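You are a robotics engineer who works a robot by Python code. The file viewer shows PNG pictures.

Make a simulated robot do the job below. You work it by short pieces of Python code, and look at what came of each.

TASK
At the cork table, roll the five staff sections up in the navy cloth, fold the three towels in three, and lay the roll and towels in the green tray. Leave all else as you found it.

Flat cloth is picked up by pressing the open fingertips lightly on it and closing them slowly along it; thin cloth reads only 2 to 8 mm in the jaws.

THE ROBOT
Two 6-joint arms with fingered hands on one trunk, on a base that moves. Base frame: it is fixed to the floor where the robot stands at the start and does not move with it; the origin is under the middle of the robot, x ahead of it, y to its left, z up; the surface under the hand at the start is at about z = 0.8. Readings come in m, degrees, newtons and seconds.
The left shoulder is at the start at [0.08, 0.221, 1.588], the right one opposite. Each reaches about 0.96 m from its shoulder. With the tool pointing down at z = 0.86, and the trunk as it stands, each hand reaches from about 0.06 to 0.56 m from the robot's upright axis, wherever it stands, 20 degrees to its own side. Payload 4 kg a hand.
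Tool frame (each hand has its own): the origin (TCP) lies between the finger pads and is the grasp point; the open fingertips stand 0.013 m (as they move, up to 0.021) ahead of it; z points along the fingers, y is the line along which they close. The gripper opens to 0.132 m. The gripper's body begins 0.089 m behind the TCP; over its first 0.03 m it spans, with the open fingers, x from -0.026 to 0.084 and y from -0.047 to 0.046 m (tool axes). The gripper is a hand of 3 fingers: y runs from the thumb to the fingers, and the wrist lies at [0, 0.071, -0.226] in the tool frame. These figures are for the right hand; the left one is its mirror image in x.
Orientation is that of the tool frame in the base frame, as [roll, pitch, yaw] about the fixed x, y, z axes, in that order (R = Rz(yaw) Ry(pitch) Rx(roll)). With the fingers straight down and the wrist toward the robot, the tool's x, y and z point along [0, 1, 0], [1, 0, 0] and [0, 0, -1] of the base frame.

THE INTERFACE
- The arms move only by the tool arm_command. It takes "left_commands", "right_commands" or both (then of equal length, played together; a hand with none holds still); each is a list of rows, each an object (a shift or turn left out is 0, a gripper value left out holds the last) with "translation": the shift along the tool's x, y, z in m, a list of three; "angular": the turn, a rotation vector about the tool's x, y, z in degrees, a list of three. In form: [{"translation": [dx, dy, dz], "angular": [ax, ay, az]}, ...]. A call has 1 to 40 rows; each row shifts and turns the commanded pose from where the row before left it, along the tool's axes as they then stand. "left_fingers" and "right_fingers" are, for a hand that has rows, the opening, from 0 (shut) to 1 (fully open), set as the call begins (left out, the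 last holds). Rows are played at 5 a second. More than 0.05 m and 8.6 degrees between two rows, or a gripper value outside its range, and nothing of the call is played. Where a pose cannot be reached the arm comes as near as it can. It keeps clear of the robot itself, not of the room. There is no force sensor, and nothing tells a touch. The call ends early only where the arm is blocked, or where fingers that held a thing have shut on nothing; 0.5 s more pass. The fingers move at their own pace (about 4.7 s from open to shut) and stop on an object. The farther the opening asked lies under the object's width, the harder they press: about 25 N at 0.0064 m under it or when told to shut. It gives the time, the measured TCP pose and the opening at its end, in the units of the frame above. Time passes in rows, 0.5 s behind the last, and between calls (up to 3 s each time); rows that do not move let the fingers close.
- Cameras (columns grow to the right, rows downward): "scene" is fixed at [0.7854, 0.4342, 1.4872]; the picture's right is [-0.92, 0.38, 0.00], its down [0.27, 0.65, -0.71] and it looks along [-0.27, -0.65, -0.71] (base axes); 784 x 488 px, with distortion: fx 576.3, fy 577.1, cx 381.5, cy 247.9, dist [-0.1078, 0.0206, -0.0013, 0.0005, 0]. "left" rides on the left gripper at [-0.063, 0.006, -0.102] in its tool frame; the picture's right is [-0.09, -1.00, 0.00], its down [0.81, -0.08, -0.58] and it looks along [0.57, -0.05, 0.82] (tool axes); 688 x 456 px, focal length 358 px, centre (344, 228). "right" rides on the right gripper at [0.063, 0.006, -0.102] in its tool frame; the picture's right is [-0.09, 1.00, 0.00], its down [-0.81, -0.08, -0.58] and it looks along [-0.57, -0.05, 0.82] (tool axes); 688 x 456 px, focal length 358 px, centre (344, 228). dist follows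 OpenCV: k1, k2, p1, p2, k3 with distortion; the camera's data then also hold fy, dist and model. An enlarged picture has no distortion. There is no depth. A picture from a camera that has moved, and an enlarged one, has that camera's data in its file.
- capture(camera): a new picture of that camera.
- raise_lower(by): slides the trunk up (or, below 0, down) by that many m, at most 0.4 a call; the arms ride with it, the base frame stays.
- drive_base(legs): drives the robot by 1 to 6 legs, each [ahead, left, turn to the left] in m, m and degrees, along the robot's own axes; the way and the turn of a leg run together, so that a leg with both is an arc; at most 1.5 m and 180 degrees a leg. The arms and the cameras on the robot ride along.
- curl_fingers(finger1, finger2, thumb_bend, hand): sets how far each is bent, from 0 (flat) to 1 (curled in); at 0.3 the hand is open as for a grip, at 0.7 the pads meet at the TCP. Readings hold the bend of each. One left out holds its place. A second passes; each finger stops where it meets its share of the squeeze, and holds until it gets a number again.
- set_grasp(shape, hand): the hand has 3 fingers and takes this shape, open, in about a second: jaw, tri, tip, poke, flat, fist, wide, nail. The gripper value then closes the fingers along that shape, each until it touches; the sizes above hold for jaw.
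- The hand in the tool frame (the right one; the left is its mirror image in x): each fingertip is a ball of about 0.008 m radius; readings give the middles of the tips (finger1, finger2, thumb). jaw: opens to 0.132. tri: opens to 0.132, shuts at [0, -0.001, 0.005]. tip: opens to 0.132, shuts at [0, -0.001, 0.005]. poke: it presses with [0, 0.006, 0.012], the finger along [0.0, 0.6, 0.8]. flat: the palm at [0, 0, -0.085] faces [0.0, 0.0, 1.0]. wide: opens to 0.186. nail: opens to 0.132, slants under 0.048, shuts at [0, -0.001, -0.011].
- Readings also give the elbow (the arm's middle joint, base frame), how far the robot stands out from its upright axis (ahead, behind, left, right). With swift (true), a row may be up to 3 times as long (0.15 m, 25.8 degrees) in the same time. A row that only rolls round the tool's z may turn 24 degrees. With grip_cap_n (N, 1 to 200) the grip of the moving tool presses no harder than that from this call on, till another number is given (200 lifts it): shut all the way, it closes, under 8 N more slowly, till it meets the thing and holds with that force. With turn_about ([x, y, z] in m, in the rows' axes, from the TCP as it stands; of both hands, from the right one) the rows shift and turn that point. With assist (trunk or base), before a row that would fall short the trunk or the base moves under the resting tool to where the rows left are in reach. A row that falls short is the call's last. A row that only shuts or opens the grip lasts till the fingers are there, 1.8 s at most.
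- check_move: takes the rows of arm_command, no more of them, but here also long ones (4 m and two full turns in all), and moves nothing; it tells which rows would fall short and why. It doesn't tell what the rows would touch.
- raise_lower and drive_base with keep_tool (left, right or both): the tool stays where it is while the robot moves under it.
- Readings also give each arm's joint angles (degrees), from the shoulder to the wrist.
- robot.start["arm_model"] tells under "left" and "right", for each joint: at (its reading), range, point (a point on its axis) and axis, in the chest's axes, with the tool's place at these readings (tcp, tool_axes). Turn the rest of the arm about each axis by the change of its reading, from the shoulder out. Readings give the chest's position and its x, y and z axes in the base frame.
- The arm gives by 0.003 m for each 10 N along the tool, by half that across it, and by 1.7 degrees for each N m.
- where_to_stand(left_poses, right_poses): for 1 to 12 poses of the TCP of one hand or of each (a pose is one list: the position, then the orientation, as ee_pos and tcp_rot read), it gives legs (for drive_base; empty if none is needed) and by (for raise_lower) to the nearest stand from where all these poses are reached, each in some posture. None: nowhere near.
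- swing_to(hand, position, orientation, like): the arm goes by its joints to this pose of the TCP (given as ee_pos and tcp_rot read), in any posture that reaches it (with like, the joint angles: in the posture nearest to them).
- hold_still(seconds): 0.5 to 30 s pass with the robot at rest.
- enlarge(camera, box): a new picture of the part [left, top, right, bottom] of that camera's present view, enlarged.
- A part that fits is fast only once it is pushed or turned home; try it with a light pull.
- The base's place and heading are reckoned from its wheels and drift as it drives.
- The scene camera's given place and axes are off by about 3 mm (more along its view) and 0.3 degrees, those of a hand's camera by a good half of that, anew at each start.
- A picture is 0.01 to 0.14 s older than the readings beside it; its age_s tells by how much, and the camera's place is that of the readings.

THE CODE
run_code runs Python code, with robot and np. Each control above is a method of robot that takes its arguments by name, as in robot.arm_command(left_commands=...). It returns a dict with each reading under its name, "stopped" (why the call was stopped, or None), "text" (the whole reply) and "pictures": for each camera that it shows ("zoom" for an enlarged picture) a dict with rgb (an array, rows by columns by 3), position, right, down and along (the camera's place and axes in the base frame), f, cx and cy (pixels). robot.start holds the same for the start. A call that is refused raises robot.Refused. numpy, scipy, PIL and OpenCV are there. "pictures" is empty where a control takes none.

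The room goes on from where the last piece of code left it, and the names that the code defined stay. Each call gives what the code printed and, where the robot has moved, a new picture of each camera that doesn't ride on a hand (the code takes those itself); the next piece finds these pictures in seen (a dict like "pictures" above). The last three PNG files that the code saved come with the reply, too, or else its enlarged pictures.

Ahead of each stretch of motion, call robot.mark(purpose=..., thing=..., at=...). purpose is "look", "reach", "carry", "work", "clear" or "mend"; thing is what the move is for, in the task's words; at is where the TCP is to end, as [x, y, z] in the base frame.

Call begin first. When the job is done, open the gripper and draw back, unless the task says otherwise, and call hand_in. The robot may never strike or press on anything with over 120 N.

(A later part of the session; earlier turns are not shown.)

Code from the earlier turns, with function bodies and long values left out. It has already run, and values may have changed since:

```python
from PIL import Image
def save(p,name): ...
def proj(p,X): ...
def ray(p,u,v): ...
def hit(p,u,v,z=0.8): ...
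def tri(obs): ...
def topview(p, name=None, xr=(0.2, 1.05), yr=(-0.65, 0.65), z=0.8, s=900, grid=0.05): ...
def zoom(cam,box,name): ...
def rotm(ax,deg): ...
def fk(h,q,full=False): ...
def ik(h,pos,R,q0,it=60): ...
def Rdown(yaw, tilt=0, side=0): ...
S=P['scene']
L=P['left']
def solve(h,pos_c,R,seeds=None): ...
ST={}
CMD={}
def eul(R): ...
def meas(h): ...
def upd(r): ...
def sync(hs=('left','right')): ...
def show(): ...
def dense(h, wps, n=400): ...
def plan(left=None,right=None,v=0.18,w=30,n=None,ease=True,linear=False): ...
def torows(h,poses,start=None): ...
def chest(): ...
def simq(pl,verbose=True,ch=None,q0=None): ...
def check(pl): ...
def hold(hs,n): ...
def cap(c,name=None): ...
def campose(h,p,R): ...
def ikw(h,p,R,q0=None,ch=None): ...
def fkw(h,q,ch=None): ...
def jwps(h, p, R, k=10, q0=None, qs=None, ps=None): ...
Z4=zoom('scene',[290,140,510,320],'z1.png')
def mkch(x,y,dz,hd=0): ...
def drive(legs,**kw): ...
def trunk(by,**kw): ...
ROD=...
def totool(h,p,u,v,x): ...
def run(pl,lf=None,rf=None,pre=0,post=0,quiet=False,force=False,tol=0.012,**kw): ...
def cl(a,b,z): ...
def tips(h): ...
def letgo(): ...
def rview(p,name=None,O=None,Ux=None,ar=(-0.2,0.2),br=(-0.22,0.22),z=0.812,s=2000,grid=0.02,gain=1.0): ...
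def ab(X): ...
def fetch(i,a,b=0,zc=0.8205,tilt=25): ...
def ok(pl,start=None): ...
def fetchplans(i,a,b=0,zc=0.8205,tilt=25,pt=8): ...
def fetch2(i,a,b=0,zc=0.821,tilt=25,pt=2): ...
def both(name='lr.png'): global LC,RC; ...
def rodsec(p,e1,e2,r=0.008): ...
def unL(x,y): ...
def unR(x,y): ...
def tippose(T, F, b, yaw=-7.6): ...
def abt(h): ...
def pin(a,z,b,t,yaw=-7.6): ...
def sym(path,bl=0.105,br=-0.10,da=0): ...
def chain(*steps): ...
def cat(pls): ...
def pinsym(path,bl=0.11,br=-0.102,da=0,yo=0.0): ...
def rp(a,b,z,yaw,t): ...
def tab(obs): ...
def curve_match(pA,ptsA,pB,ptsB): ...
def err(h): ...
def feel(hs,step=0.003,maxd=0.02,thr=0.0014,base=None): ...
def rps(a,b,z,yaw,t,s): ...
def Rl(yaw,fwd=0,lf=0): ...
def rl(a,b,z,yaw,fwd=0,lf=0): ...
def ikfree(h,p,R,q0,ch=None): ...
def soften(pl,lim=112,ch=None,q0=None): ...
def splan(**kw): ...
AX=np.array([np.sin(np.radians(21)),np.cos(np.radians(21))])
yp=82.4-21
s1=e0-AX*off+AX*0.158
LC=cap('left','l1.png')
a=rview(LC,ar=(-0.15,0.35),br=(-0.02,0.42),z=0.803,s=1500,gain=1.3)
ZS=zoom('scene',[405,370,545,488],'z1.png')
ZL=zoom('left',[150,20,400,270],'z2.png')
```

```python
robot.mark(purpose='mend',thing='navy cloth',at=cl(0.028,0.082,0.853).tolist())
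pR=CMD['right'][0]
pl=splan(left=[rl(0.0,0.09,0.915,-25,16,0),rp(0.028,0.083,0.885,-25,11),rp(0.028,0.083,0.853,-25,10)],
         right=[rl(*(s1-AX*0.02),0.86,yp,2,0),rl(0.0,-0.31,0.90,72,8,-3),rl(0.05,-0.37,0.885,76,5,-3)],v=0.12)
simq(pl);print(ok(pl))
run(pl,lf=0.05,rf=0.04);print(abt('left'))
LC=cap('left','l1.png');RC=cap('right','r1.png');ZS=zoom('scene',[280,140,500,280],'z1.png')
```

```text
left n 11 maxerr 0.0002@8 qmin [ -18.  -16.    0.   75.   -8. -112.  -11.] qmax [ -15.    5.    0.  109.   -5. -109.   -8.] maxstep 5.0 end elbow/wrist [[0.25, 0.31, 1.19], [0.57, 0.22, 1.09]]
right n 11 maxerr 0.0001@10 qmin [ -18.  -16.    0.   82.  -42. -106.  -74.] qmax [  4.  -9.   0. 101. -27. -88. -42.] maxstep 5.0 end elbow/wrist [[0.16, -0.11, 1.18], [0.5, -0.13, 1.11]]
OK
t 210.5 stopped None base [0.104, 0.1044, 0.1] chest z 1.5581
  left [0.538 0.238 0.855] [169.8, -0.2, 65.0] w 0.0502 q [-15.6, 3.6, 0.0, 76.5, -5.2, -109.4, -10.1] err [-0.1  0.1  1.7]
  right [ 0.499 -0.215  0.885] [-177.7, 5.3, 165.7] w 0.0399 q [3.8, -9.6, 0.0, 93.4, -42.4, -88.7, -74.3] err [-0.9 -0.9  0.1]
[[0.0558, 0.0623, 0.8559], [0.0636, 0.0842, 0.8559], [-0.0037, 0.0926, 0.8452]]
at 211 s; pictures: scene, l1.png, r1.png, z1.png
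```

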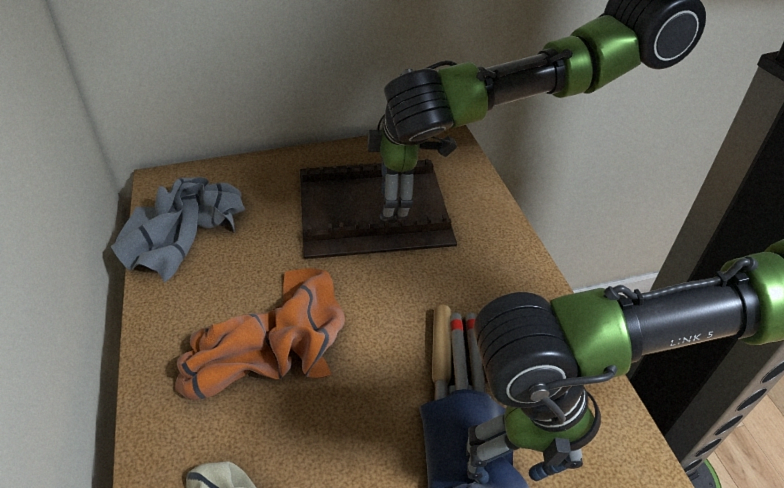

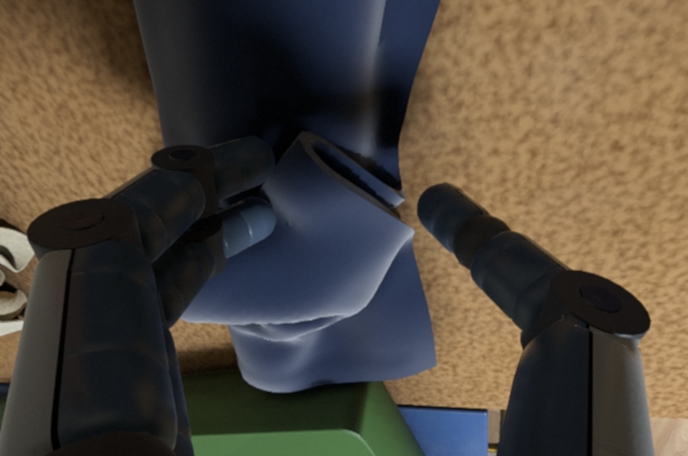

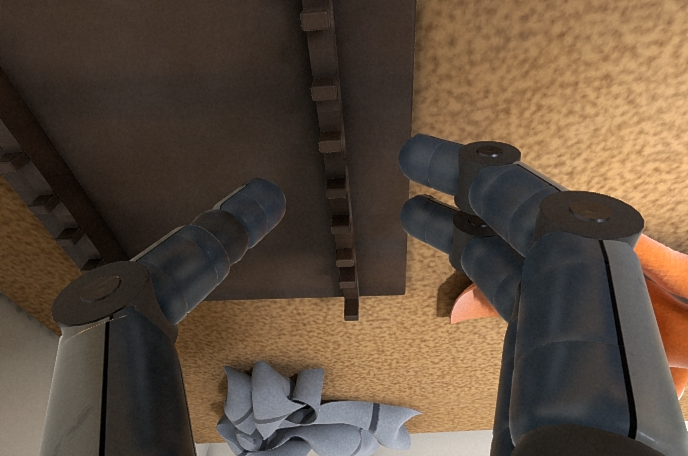

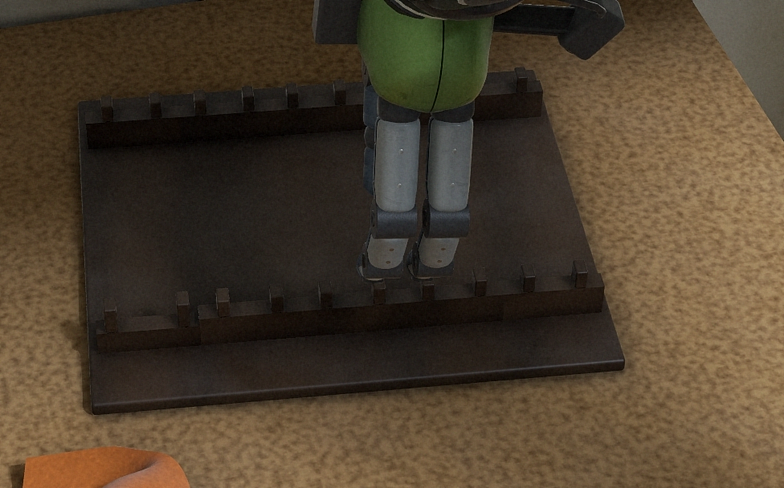

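```python
cur=np.array([ab(hit(ZS,*uv,0.808))[:2] for uv in[(624,359),(93,404),(79,102)]])
org=np.array([ab(hit(Z4,619,343,0.808))[:2],ab(hit(Z4,139,156,0.808))[:2]])
print(cur,org)
d1=cur[2]-cur[0];d0=org[1]-org[0]
th=np.arctan2(d0[1],d0[0])-np.arctan2(d1[1],d1[0]);print(np.degrees(th),np.linalg.norm(d1),np.linalg.norm(d0))
R2=np.array([[np.cos(th),-np.sin(th)],[np.sin(th),np.cos(th)]])
Tr=lambda p:R2@(np.array(p)-(cur[0]+cur[2])/2)+org.mean(0)
print('far-left goes to',Tr(cur[1]))
print('bar tabs',[ab(hit(RC,*uv,0.838)).round(4) for uv in[(316,18),(324,92),(332,142),(337,187),(341,222),(345,262),(351,313)]])
print('tab',tab([(RC,324,92),(ZS,428,288)]),tab([(RC,332,142),(ZS,378,285)]),tab([(RC,324,92),(ZS,378,285)]),tab([(RC,351,313),(ZS,110,312)]))
print('plate',ab(hit(RC,405,294,0.808)),ab(hit(RC,415,5,0.808)))
```

```text
[[-0.054 -0.325]
 [ 0.2   -0.361]
 [ 0.169 -0.596]] [[-0.078 -0.262]
 [ 0.171 -0.508]]
5.879622414683942 0.3504991057326542 0.34990342687951514
far-left goes to [ 0.178 -0.272]
bar tabs [array([ 0.001, -0.372,  0.838]), array([ 0.027, -0.376,  0.838]), array([ 0.048, -0.378,  0.838]), array([ 0.072, -0.381,  0.838]), array([ 0.093, -0.384,  0.838]), array([ 0.123, -0.388,  0.838]), array([ 0.171, -0.395,  0.838])]
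tab (array([ 0.03 , -0.378,  0.828]), np.float64(0.0001)) (array([ 0.053, -0.38 ,  0.832]), np.float64(0.0019)) (array([ 0.043, -0.386,  0.819]), np.float64(0.0112)) (array([ 0.183, -0.398,  0.83 ]), np.float64(0.0009))
plate [ 0.195 -0.359  0.808] [ 0.01  -0.335  0.808]
at 211 s; pictures: none, as the robot has not moved
```

```python
gb=np.array([0.07,-0.383])
robot.mark(purpose='mend',thing='rack and navy cloth',at=cl(*gb,0.823).tolist())
pl=splan(left=[rp(0.029,0.088,0.852,-25,10),rp(0.029,0.09,0.85,-25,10)],right=[rp(*gb,0.855,74.9,0),rp(*gb,0.8235,74.9,0)],n=6);print(ok(pl))
run(pl,rf=0.03,quiet=True)
run(hold(['left','right'],2),lf=0,rf=0,grip_cap_n=15);print(abt('left'),abt('right'))
LC=cap('left','l1.png');RC=cap('right','r1.png')
```

```text
OK
t 216.5 stopped None base [0.104, 0.1044, 0.1] chest z 1.5581
  left [0.54  0.244 0.851] [170.1, -0.1, 65.0] w 0.0 q [-14.7, 3.8, 0.0, 75.5, -5.7, -108.7, -11.0] err [-0.2 -0.6  0.6]
  right [ 0.517 -0.231  0.824] [179.8, 0.0, 165.0] w 0.0068 q [8.3, -1.0, 0.0, 74.7, -40.0, -81.8, -74.2] err [-1.  -0.6  0. ]
[[0.033, 0.0755, 0.8461], [0.0404, 0.0992, 0.8459], [0.0224, 0.0913, 0.8447]] [[0.0589, -0.3704, 0.8188], [0.0828, -0.3731, 0.8191], [0.067, -0.3942, 0.8211]]
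at 216 s; pictures: scene, l1.png, r1.png
```

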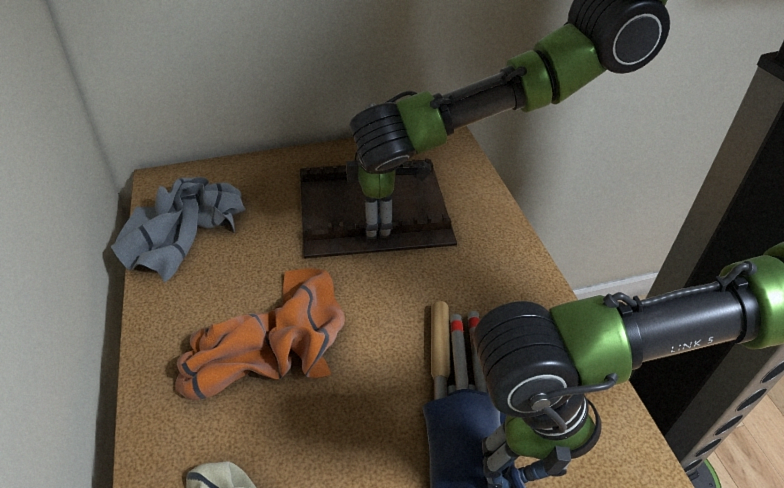

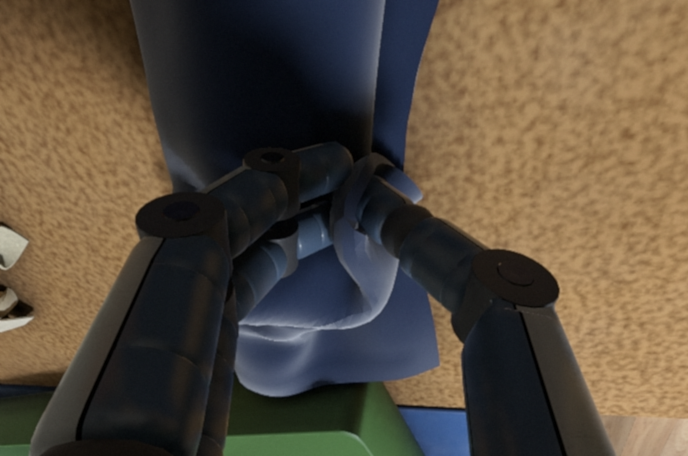

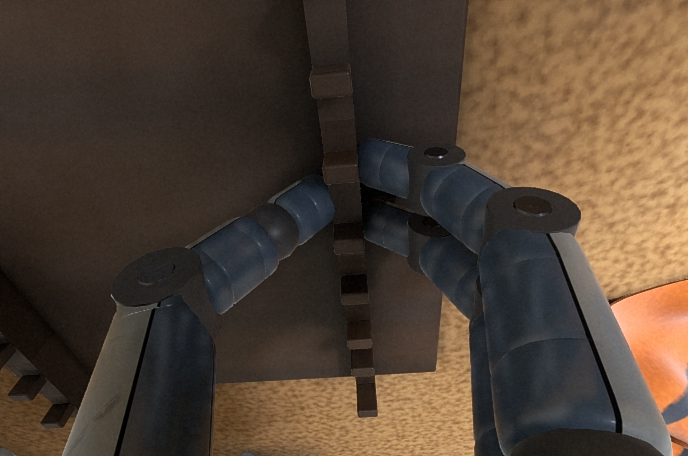

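```python
gt=Tr(gb);print(gt)
pl=splan(left=[rp(0.033,0.088,0.89,-25,12),rp(0.06,0.08,0.94,-25,18)],right=[rp(*((gb+gt)/2),0.824,77.8,0),rp(*gt,0.824,80.8,0)],v=0.06);print(ok(pl))
run(pl)
LC=cap('left','l1.png');ZS=zoom('scene',[280,150,560,488],'z1.png')
```

```text
[ 0.051 -0.307]
OK
t 219.8 stopped None base [0.104, 0.1044, 0.1] chest z 1.5581
  left [0.569 0.231 0.941] [157.5, -0.8, 64.8] w 0.0 q [-14.5, -1.6, 0.0, 97.1, -4.4, -112.4, -11.8] err [-1.   0.2  1.2]
  right [ 0.508 -0.152  0.824] [180.0, -0.3, 170.6] w 0.007 q [-5.0, -3.5, 0.0, 77.4, -38.5, -87.0, -68.7] err [-1.2 -0.5 -0.1]
at 220 s; pictures: scene, l1.png, z1.png
```

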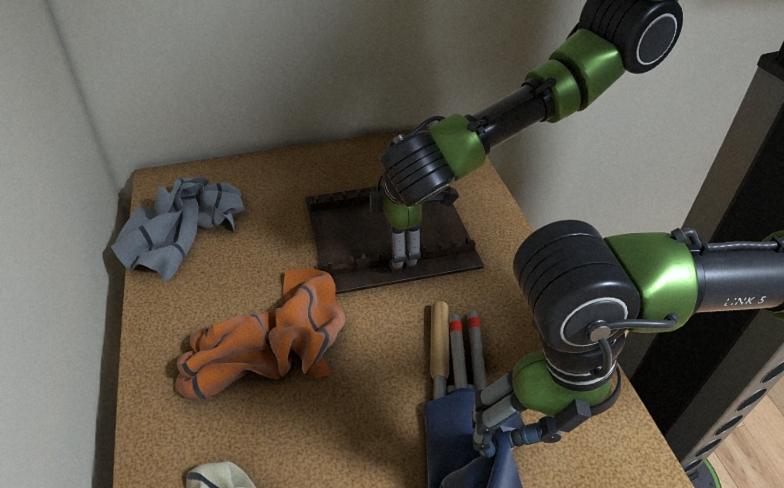

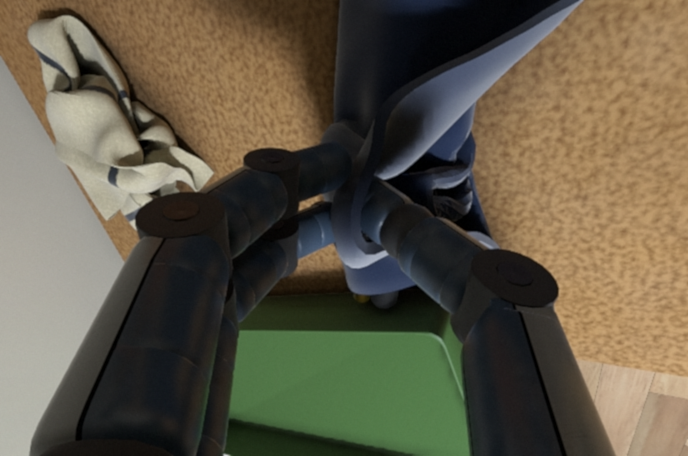

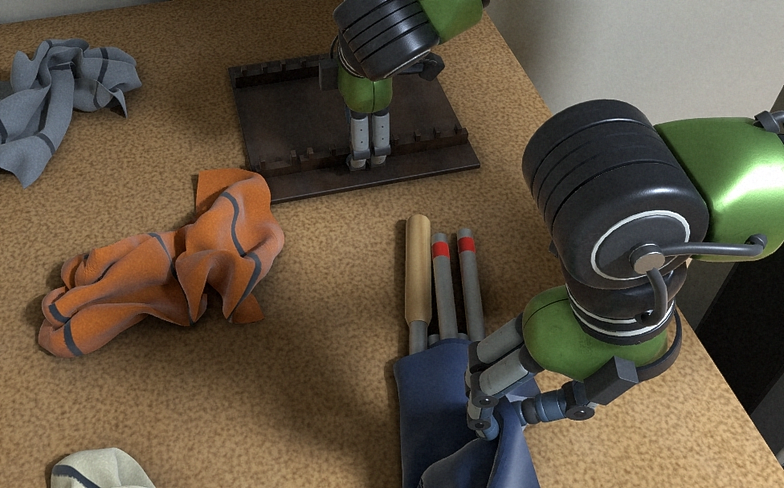

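```python
run(splan(right=[rp(*gt,0.826,80.8,0),rl(*gt,0.865,80.8,2,0)],n=4),rf=0.03,pre=1,quiet=True)
robot.mark(purpose='mend',thing='navy cloth',at=cl(0.26,0.04,0.90).tolist())
pl=splan(left=[rp(0.12,0.072,0.968,-25,22),rp(0.2,0.055,0.955,-25,24),rp(0.255,0.04,0.905,-25,26)],right=[rl(0.03,-0.29,0.90,50,10,0),rl(0.0,-0.24,0.915,15,15,0),rl(-0.03,-0.2,0.92,-20,17,0)],v=0.1,w=35);simq(pl);print(ok(pl))
run(pl)
LC=cap('left','l1.png');ZS=zoom('scene',[280,260,600,488],'z1.png')
```

```text
left n 18 maxerr 0.0002@4 qmin [ -16.   -1.    0.   39.   -4. -112.  -12.] qmax [-14.  35.   0.  96.  -2. -87.  -9.] maxstep 6.0 end elbow/wrist [[0.42, 0.26, 1.27], [0.73, 0.18, 1.14]]
right n 18 maxerr 0.0001@17 qmin [ -13.  -18.    0.   88.  -39. -112.  -71.] qmax [ -5.  -6.   0. 109.  16. -92.  35.] maxstep 8.0 end elbow/wrist [[0.11, -0.13, 1.19], [0.44, -0.05, 1.16]]
OK
t 226.5 stopped None base [0.104, 0.1044, 0.1] chest z 1.5581
  left [0.756 0.166 0.906] [154.2, 0.1, 64.9] w 0.0 q [-15.6, 33.0, 0.0, 42.4, -2.3, -89.2, -9.5] err [-1.2  0.6  0.7]
  right [ 0.441 -0.035  0.921] [163.5, -3.4, 70.6] w 0.0298 q [-14.1, -18.7, 0.0, 109.5, 16.2, -108.1, 35.7] err [-1.9 -0.1  0.9]
at 226 s; pictures: scene, l1.png, z1.png
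```

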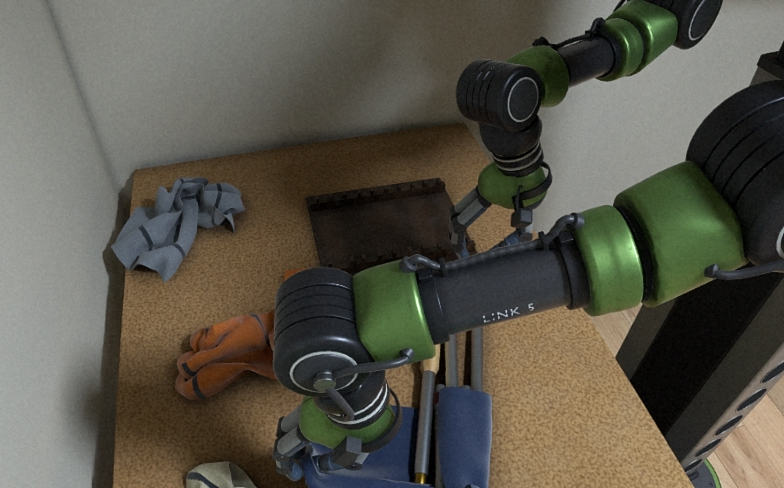

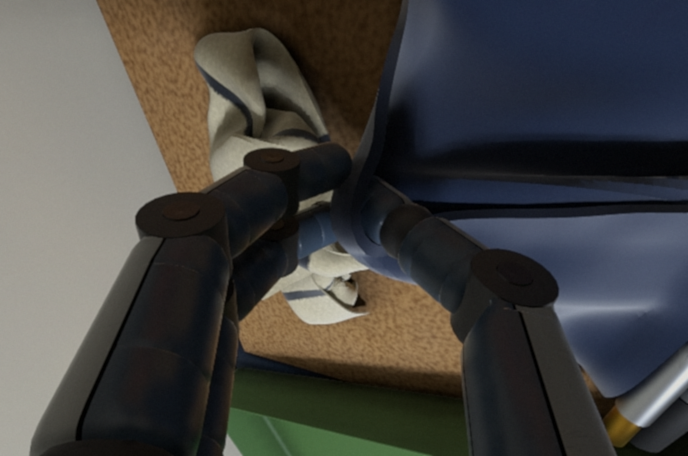

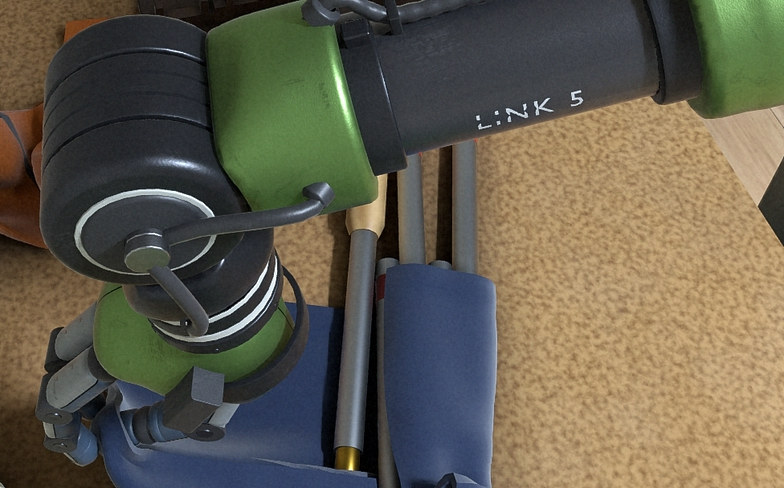

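```python
pl=splan(left=[rp(0.268,0.037,0.875,-25,26)],v=0.06);print(ok(pl));run(pl,quiet=True)
pl=splan(left=[rp(0.276,0.036,0.878,-25,27),rp(0.275,0.036,0.92,-25,28)],n=5);print(ok(pl));run(pl,lf=0.045,pre=1,quiet=True)
pl=splan(left=[rl(0.18,0.04,0.96,-25,25,0),rl(0.03,0.06,0.98,-20,27,0)],v=0.15);print(ok(pl));run(pl,lf=0.06)
LC=cap('left','l1.png');ZS=zoom('scene',[280,290,560,488],'z1.png')
a=rview(LC,ar=(-0.1,0.4),br=(-0.08,0.34),z=0.808,s=1500,gain=1.3);Image.fromarray(a).save('t2.png')
```

```text
left hand would fall short: row 5 (row 5: the arm is stretched; short by 0.004 m and 0.0 degrees; the last pose is in reach with the trunk moved by -0.1 m; with assist the robot looks for a place from which the rows are in reach)
left n 5 maxerr 0.0809@3 qmin [-16.  35.   0.  13.  -2. -87.  -9.] qmax [-16.  46.   0.  37.  -2. -73.  -8.] maxstep 14.0 end elbow/wrist [[0.45, 0.26, 1.3], [0.73, 0.18, 1.12]]
Traceback (most recent call last):
  File "code92", line 1, in <module>
    pl=splan(left=[rp(0.268,0.037,0.875,-25,26)],v=0.06);print(ok(pl));run(pl,quiet=True)
                                                                       ~~~^^^^^^^^^^^^^^^
  File "code14", line 13, in run
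    simq(pl);raise RuntimeError(t[:700])
             ^^^^^^^^^^^^^^^^^^^^^^^^^^^
RuntimeError: left hand would fall short: row 5 (row 5: the arm is stretched; short by 0.004 m and 0.0 degrees; the last pose is in reach with the trunk moved by -0.1 m; with assist the robot looks for a place from which the rows are in reach)
left fingertips at the last pose, as now bent (base frame): [[0.772, 0.146, 0.874], [0.782, 0.168, 0.874], [0.765, 0.163, 0.869]]
at 226 s; pictures: scene
```

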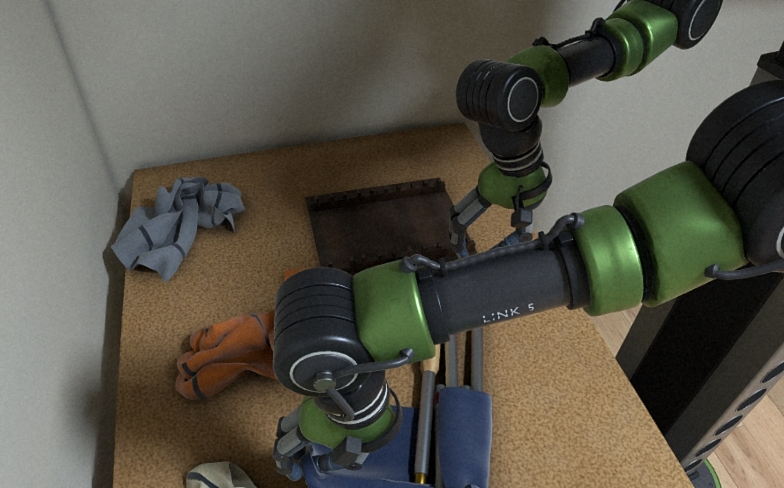

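```python
pl=splan(left=[rp(0.258,0.04,0.885,-25,30)],n=3);print(ok(pl));run(pl,quiet=True)
pl=splan(left=[rp(0.264,0.038,0.892,-25,31),rp(0.265,0.038,0.935,-25,31)],n=5);print(ok(pl));run(pl,lf=0.045,pre=1,quiet=True)
pl=splan(left=[rl(0.18,0.04,0.965,-25,26,0),rl(0.03,0.06,0.98,-20,27,0)],v=0.15);print(ok(pl));run(pl,lf=0.06)
LC=cap('left','l1.png');ZS=zoom('scene',[280,290,560,488],'z1.png')
a=rview(LC,ar=(-0.1,0.4),br=(-0.08,0.34),z=0.808,s=1500,gain=1.3);Image.fromarray(a).save('t2.png')
```

```text
OK
OK
OK
t 232.5 stopped None base [0.104, 0.1044, 0.1] chest z 1.5581
  left [0.536 0.215 0.98 ] [150.3, -5.6, 71.4] w 0.0595 q [-22.2, -9.7, 0.0, 110.8, -5.3, -111.6, 2.3] err [-1.3  0.4  0.3]
  right [ 0.442 -0.035  0.921] [163.5, -3.5, 70.6] w 0.0298 q [-14.0, -18.5, 0.0, 109.4, 16.2, -108.3, 35.6] err [-1.5 -0.1  1.3]
at 233 s; pictures: scene, l1.png, z1.png, t2.png
```

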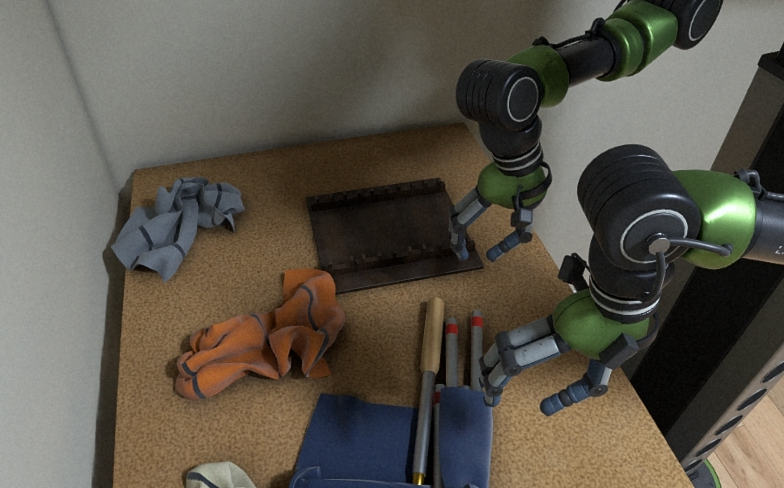

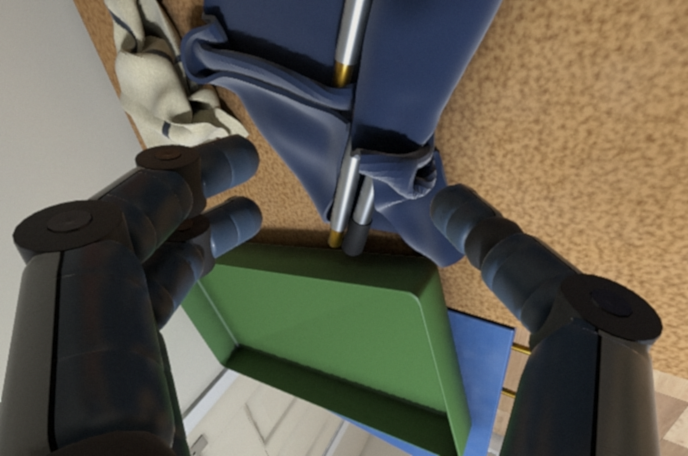

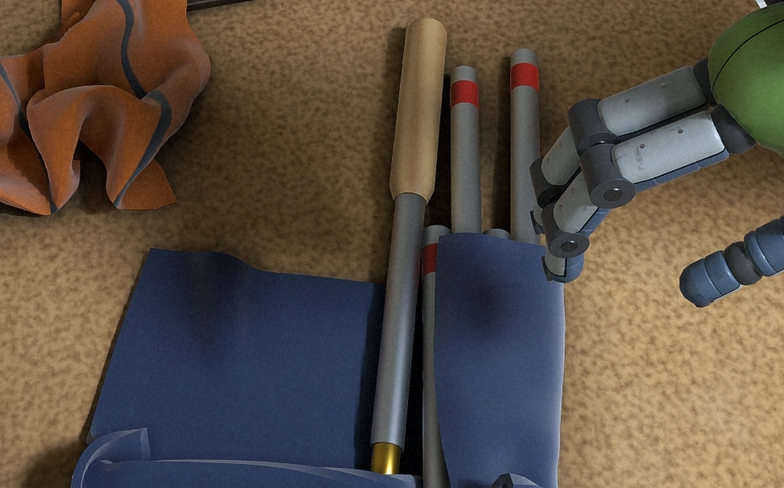

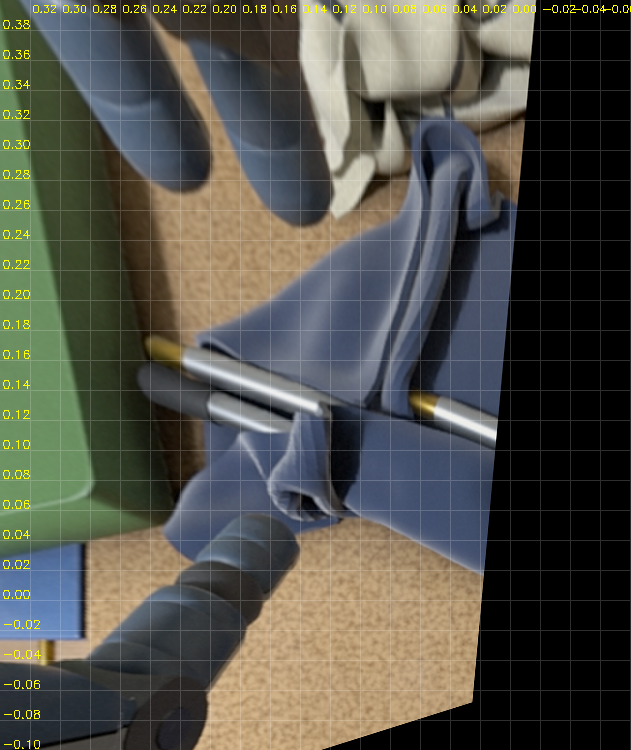

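```python
for nm,uv,z in[('H end',(425,25),0.812),('H junction',(410,195),0.812),('H tip',(385,475),0.812),('Pm end',(464,72),0.808),('Pm mouth',(467,232),0.812),('Pn end',(525,55),0.808),('Pn mouth',(526,238),0.812),('Pa end',(436,232),0.812),('F end',(497,234),0.812)]: print(nm,ab(hit(ZS,*uv,z)))
print('H tip L',ab(hit(LC,342,80,0.812)),'Pa tip',ab(hit(LC,335,243,0.81)),'F tip',ab(hit(LC,353,250,0.812)))
print({i:ab(ROD[i]).round(3) for i in ROD})
robot.mark(purpose='mend',thing='staff section',at=cl(0.066,-0.06,0.816).tolist())
pl=splan(left=[rl(0.0,0.2,0.99,-20,29,0)],right=[rl(0.02,-0.12,0.895,-26,12,0),rp(0.066,-0.058,0.862,-30,4)],v=0.15);print(ok(pl))
run(pl,rf=0.026)
RC=cap('right','r1.png')
a=rview(RC,ar=(-0.08,0.16),br=(-0.24,0.02),z=0.811,s=2600,gain=1.3);Image.fromarray(a).save('t2.png')
```

```text
H end [ 0.023 -0.212  0.812]
H junction [ 0.072 -0.094  0.812]
H tip [0.134 0.055 0.812]
Pm end [ 0.01  -0.173  0.808]
Pm mouth [ 0.049 -0.063  0.812]
Pn end [-0.031 -0.176  0.808]
Pn mouth [ 0.018 -0.051  0.812]
Pa end [ 0.065 -0.068  0.812]
F end [ 0.033 -0.058  0.812]
H tip L [0.129 0.061 0.812] Pa tip [0.165 0.234 0.81 ] F tip [0.141 0.236 0.812]
{1: array([-0.058, -0.392,  0.838]), 2: array([-0.008, -0.386,  0.836]), 3: array([ 0.042, -0.387,  0.836]), 4: array([ 0.093, -0.388,  0.836]), 5: array([ 0.145, -0.394,  0.838])}
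OK
t 235.6 stopped None base [0.104, 0.1044, 0.1] chest z 1.5581
  left [0.525 0.357 0.991] [151.7, -5.9, 71.5] w 0.0595 q [3.6, -14.0, 0.0, 116.7, -10.6, -110.9, -24.9] err [-1.2 -0.   1.3]
  right [0.555 0.093 0.864] [176.1, 0.1, 59.8] w 0.0258 q [-23.1, 13.4, 0.0, 64.7, 28.7, -100.1, 53.0] err [-2.2  0.1  1.5]
at 236 s; pictures: scene, r1.png, t2.png
```

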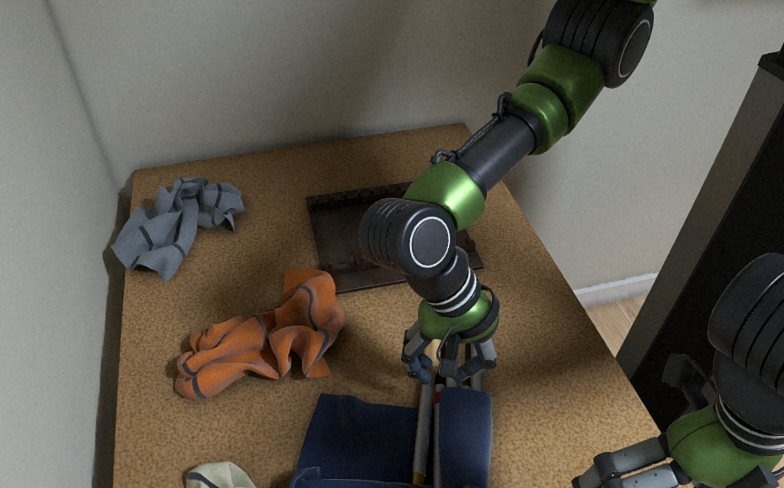

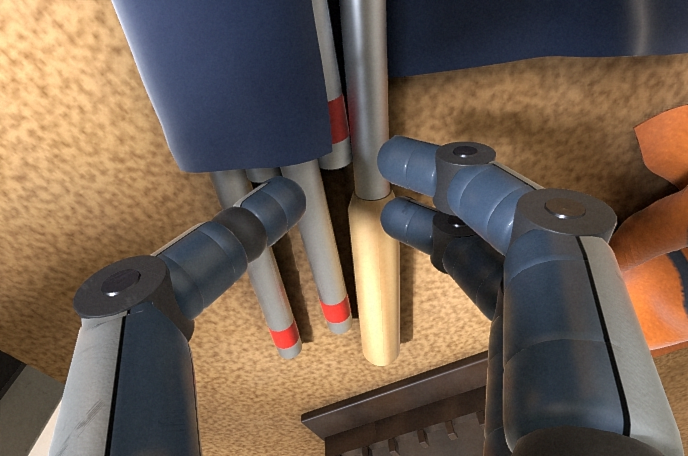

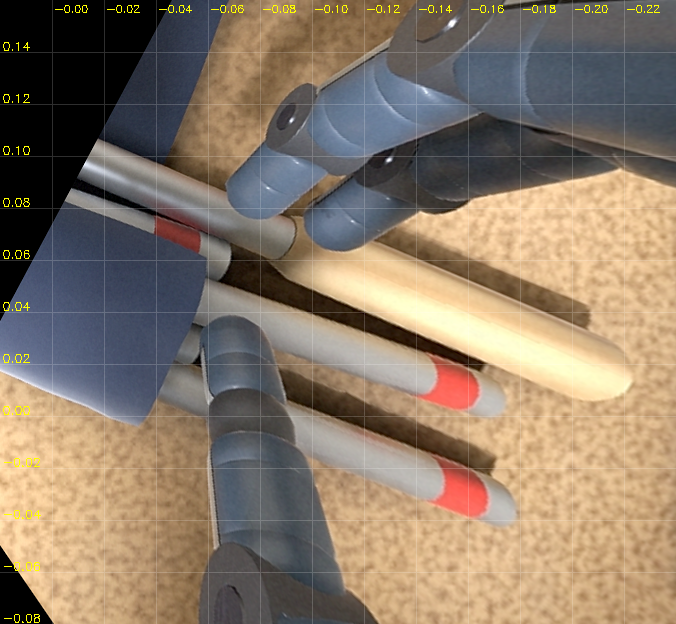

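```python
def axn(deg): 
    t=np.radians(deg);return np.array([np.sin(t),np.cos(t)]),np.array([np.cos(t),-np.sin(t)])
ax,nn=axn(22.3);gH=np.array([0.018,-0.21])+ax*0.108;yw=-7.6-22.3
pl=splan(right=[rp(*(gH+nn*0.011),0.845,yw,0),rp(*(gH+nn*0.011),0.829,yw,0),rp(*(gH+nn*0.022),0.8155,yw,0)],v=0.07);print(ok(pl))
run(pl,rf=0.04,quiet=True);print(abt('right'))
run(hold(['right'],2),rf=0,grip_cap_n=20);print(abt('right'))
g=gH+nn*0.022
pl=splan(right=[rp(*(g-ax*0.01),0.835,yw,1),rp(*(g-ax*0.05),0.872,yw+3,6)],v=0.1)
run(pl)
RC=cap('right','r1.png');ZS=zoom('scene',[280,160,560,488],'z1.png')
```

```text
OK
[[0.1071, -0.1182, 0.8111], [0.0989, -0.1406, 0.8112], [0.0498, -0.107, 0.8129]]
t 240.0 stopped None base [0.104, 0.1044, 0.1] chest z 1.5581
  left [0.525 0.357 0.991] [151.7, -5.9, 71.5] w 0.0595 q [3.7, -14.0, 0.0, 116.7, -10.6, -110.9, -24.9] err [-1.1 -0.2  1.4]
  right [0.561 0.031 0.817] [-179.9, -0.1, 60.1] w 0.0217 q [-13.8, 16.9, 0.0, 50.3, 26.9, -97.4, 40.2] err [-1.8  0.3  1. ]
[[0.0912, -0.1104, 0.8113], [0.0827, -0.1336, 0.8114], [0.0524, -0.1082, 0.8134]]
t 241.8 stopped None base [0.104, 0.1044, 0.1] chest z 1.5581
  left [0.525 0.357 0.991] [151.7, -5.9, 71.5] w 0.0595 q [3.6, -14.0, 0.0, 116.6, -10.6, -110.9, -24.9] err [-0.9 -0.3  1.3]
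  right [ 0.536 -0.012  0.873] [174.3, -0.2, 63.1] w 0.0217 q [-11.2, 3.7, 0.0, 79.1, 21.9, -109.4, 40.7] err [-2.   0.1  1.4]
at 242 s; pictures: scene, r1.png, z1.png
```

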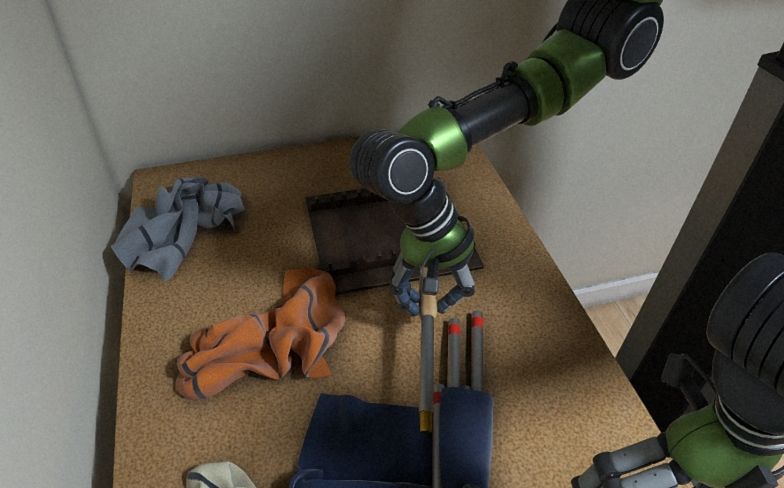

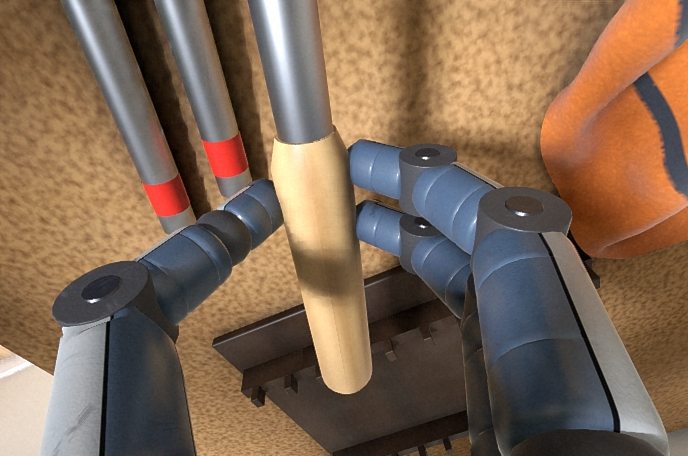

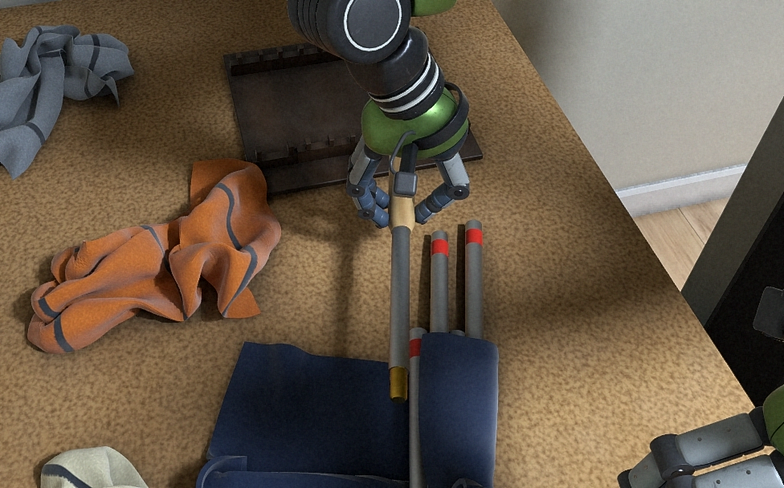

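```python
def to_rack(slot,along,zc=0.839,tilt=8):
    # along: where the grip lies from the section's middle, toward the left (+)
    c=ab(ROD[slot])[:2];c[1]=-0.388;t=c+np.array([np.sin(np.radians(1.2)),1])*along
    Rp=Rdown(-8.8,tilt);tgt=cl(t[0],t[1],zc)-Rp[:,2]*0.004
    p0=CMD['right'][0]
    robot.mark(purpose='mend',thing='staff section',at=tgt.tolist())
    mid=(p0+tgt)/2;mid[2]=0.885
    pl=splan(right=[(mid,Rdown(-13,11)),(tgt+[0,0.008,0.028],Rdown(-8.8,tilt+1)),(tgt,Rp)],v=0.17)
    run(pl,quiet=True);print('placed',abt('right'),err('right'))
    run({'right':[(tgt,Rp)]*2},rf=ST['right_width']+0.014,quiet=True)
to_rack(5,-0.045,0.846)
def hover(a,b,yaw,z=0.86,tilt=3,rf=0.03):
    p0=CMD['right'][0];t=cl(a,b,z);mid=(p0+t)/2;mid[2]=0.888
    robot.mark(purpose='mend',thing='staff section',at=cl(a,b,0.815).tolist())
    run(splan(right=[(p0+[0,0.003,0.032],None),(mid,Rdown((yaw-8.8)/2,11)),(t,Rdown(yaw,tilt))],v=0.19),rf=None,quiet=True)
hover(0.035,-0.085,-27)
RC=cap('right','r1.png')
a=rview(RC,ar=(-0.08,0.16),br=(-0.24,0.02),z=0.809,s=2600,gain=1.3);Image.fromarray(a).save('t2.png')
```

```text
placed [[0.1529, -0.4212, 0.8481], [0.1506, -0.4462, 0.8485], [0.116, -0.4331, 0.845]] [-0.002 -0.     0.002]
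at 250 s; pictures: scene, r1.png, t2.png
```

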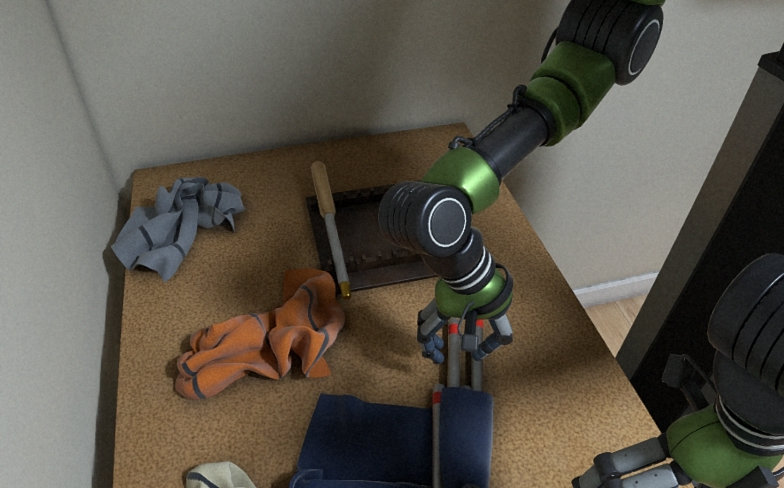

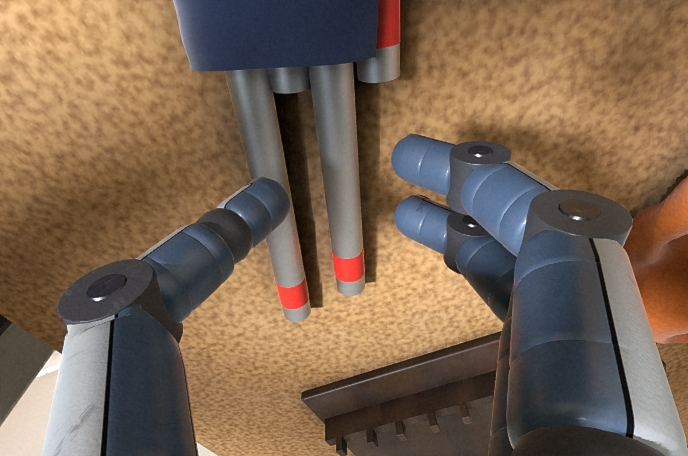

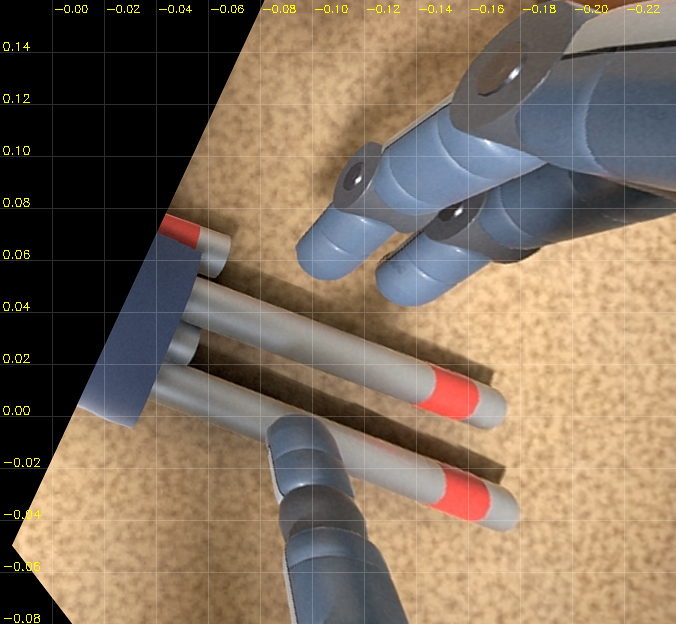

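```python
show()
Sn=cap('scene','s.png');both('lr.png')
zoom('scene',[200,170,620,450],'z.png')
```

```text
t 249.7 stopped None base [0.104, 0.1044, 0.1] chest z 1.5581
  left [0.525 0.357 0.991] [151.7, -5.9, 71.5] w 0.0595 q [3.7, -14.0, 0.0, 116.6, -10.6, -110.8, -25.0] err [-1.3  0.1  0.9]
  right [0.521 0.07  0.861] [176.9, -0.1, 63.1] w 0.035 q [-21.9, 7.3, 0.0, 72.1, 27.9, -103.7, 49.8] err [-1.8  0.2  1.1]
at 250 s; pictures: s.png, lr.png, z.png
```

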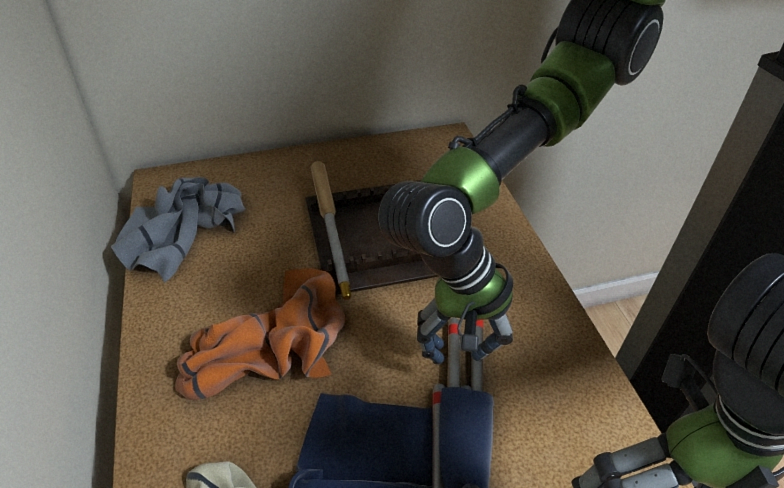

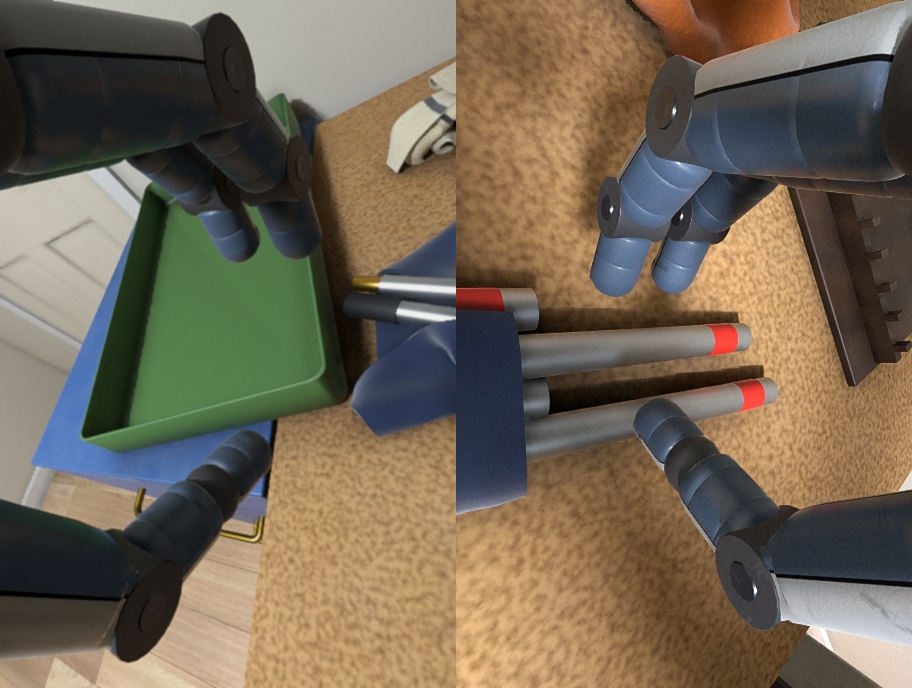

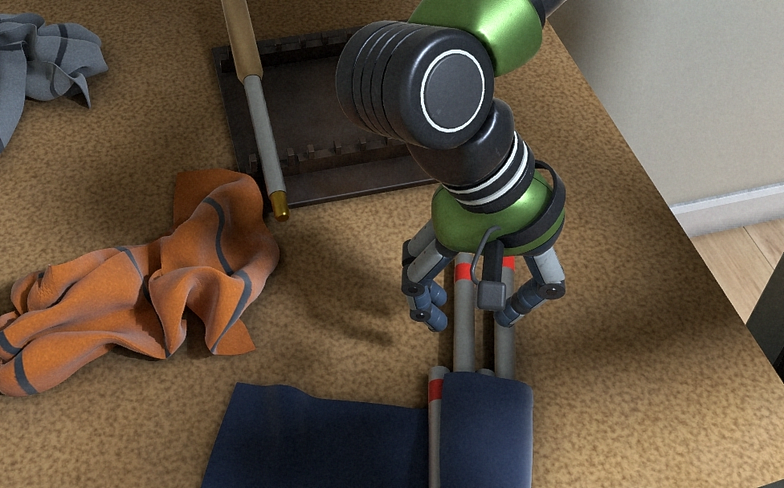

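```python
for nm,(u,v,z) in dict(mid_end=(745,336,0.808),mid_left=(525,355,0.808),near_end=(772,390,0.808),near_left=(530,440,0.808),Pa=(535,308,0.812),F=(548,398,0.812)).items():
    print(nm,ab(hit(RC,*unR(u,v),z)).round(4))
rview(RC,'v.png',ar=(-0.08,0.12),br=(-0.22,0.02),z=0.808,s=3500,grid=0.01)
print(abt('right'))
```

```text
mid_end [ 0.002 -0.17   0.808]
mid_left [ 0.045 -0.054  0.808]
near_end [-0.038 -0.176  0.808]
near_left [ 0.014 -0.042  0.808]
Pa [ 0.061 -0.065  0.812]
F [ 0.026 -0.054  0.812]
[[0.0613, -0.0825, 0.8561], [0.0533, -0.1052, 0.8582], [0.0079, -0.0767, 0.8553]]
at 250 s; pictures: v.png
```

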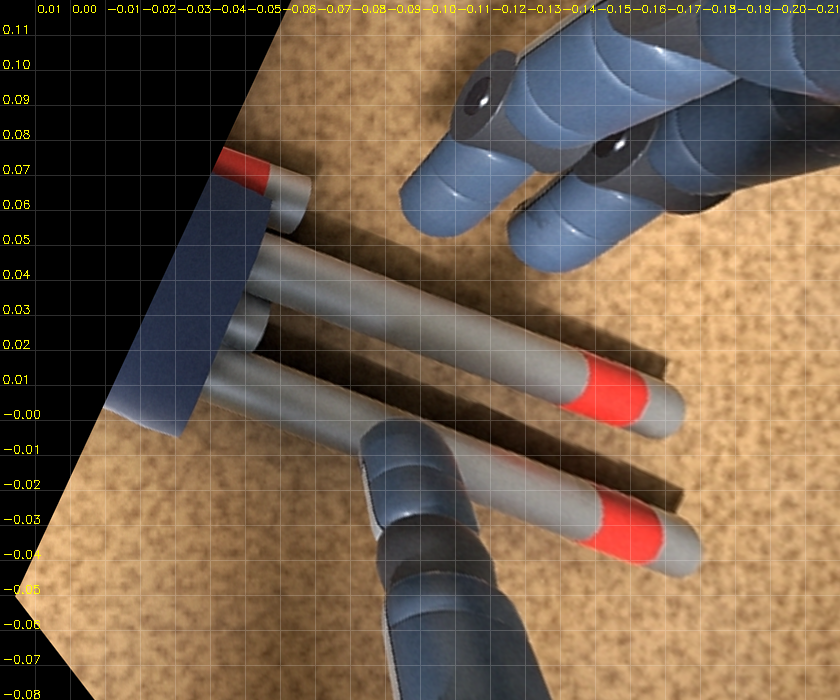

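```python
def grab(end,deg,along,z=0.8145,off=0.0,op=0.024,tilt=2,capn=20):
    u,n=axn(deg);g=np.array(end)+u*along;yaw=-7.6-deg
    R=Rdown(yaw,tilt);t=cl(g[0],g[1],z);nb=R[:,1]*np.array([1,1,0])
    robot.mark(purpose='mend',thing='staff section',at=t.tolist())
    run(plan(right=[(t+nb*off+[0,0,0.02],R),(t+nb*off,R)],v=0.08),rf=op,quiet=True)
    print('down',abt('right'),err('right').round(4))
    run({'right':[(t+nb*off*0.5,R),(t,R)]},rf=0,grip_cap_n=capn,quiet=True)
    run(hold(['right'],1),quiet=True)
    print('w',ST['right_width'],abt('right'),err('right').round(4))
    return g,u,yaw
g,u,yaw=grab((0.001,-0.173),20.3,0.092,off=0.003)
both('lr.png')
```

```text
down [[0.0567, -0.0836, 0.8114], [0.0489, -0.106, 0.812], [0.0145, -0.0813, 0.8116]] [-0.002  0.     0.002]
w 0.0 [[0.0387, -0.0773, 0.8115], [0.0304, -0.0996, 0.8113], [0.0276, -0.0858, 0.8145]] [-0.002  0.     0.002]
at 253 s; pictures: scene, lr.png
```

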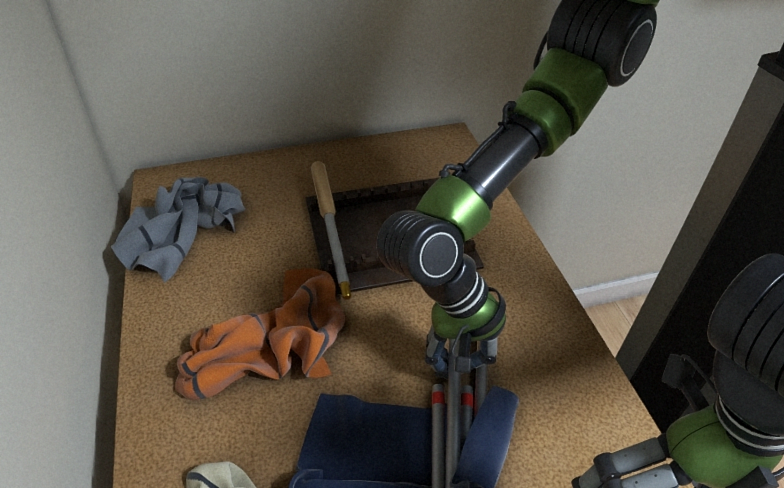

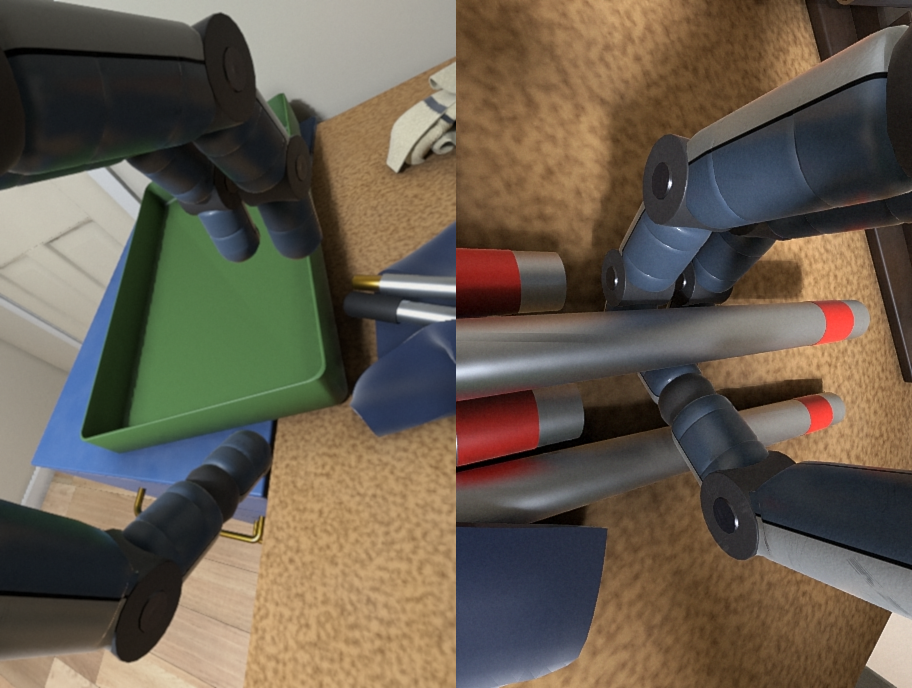

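```python
zoom('scene',[340,290,560,488],'z.png')
Sn=cap('scene')
for a,b in [((868,318),(453,345))]:
    pass
print(ab(RC['position']))
```

```text
[ 0.055 -0.029  0.918]
at 253 s; pictures: z.png
```

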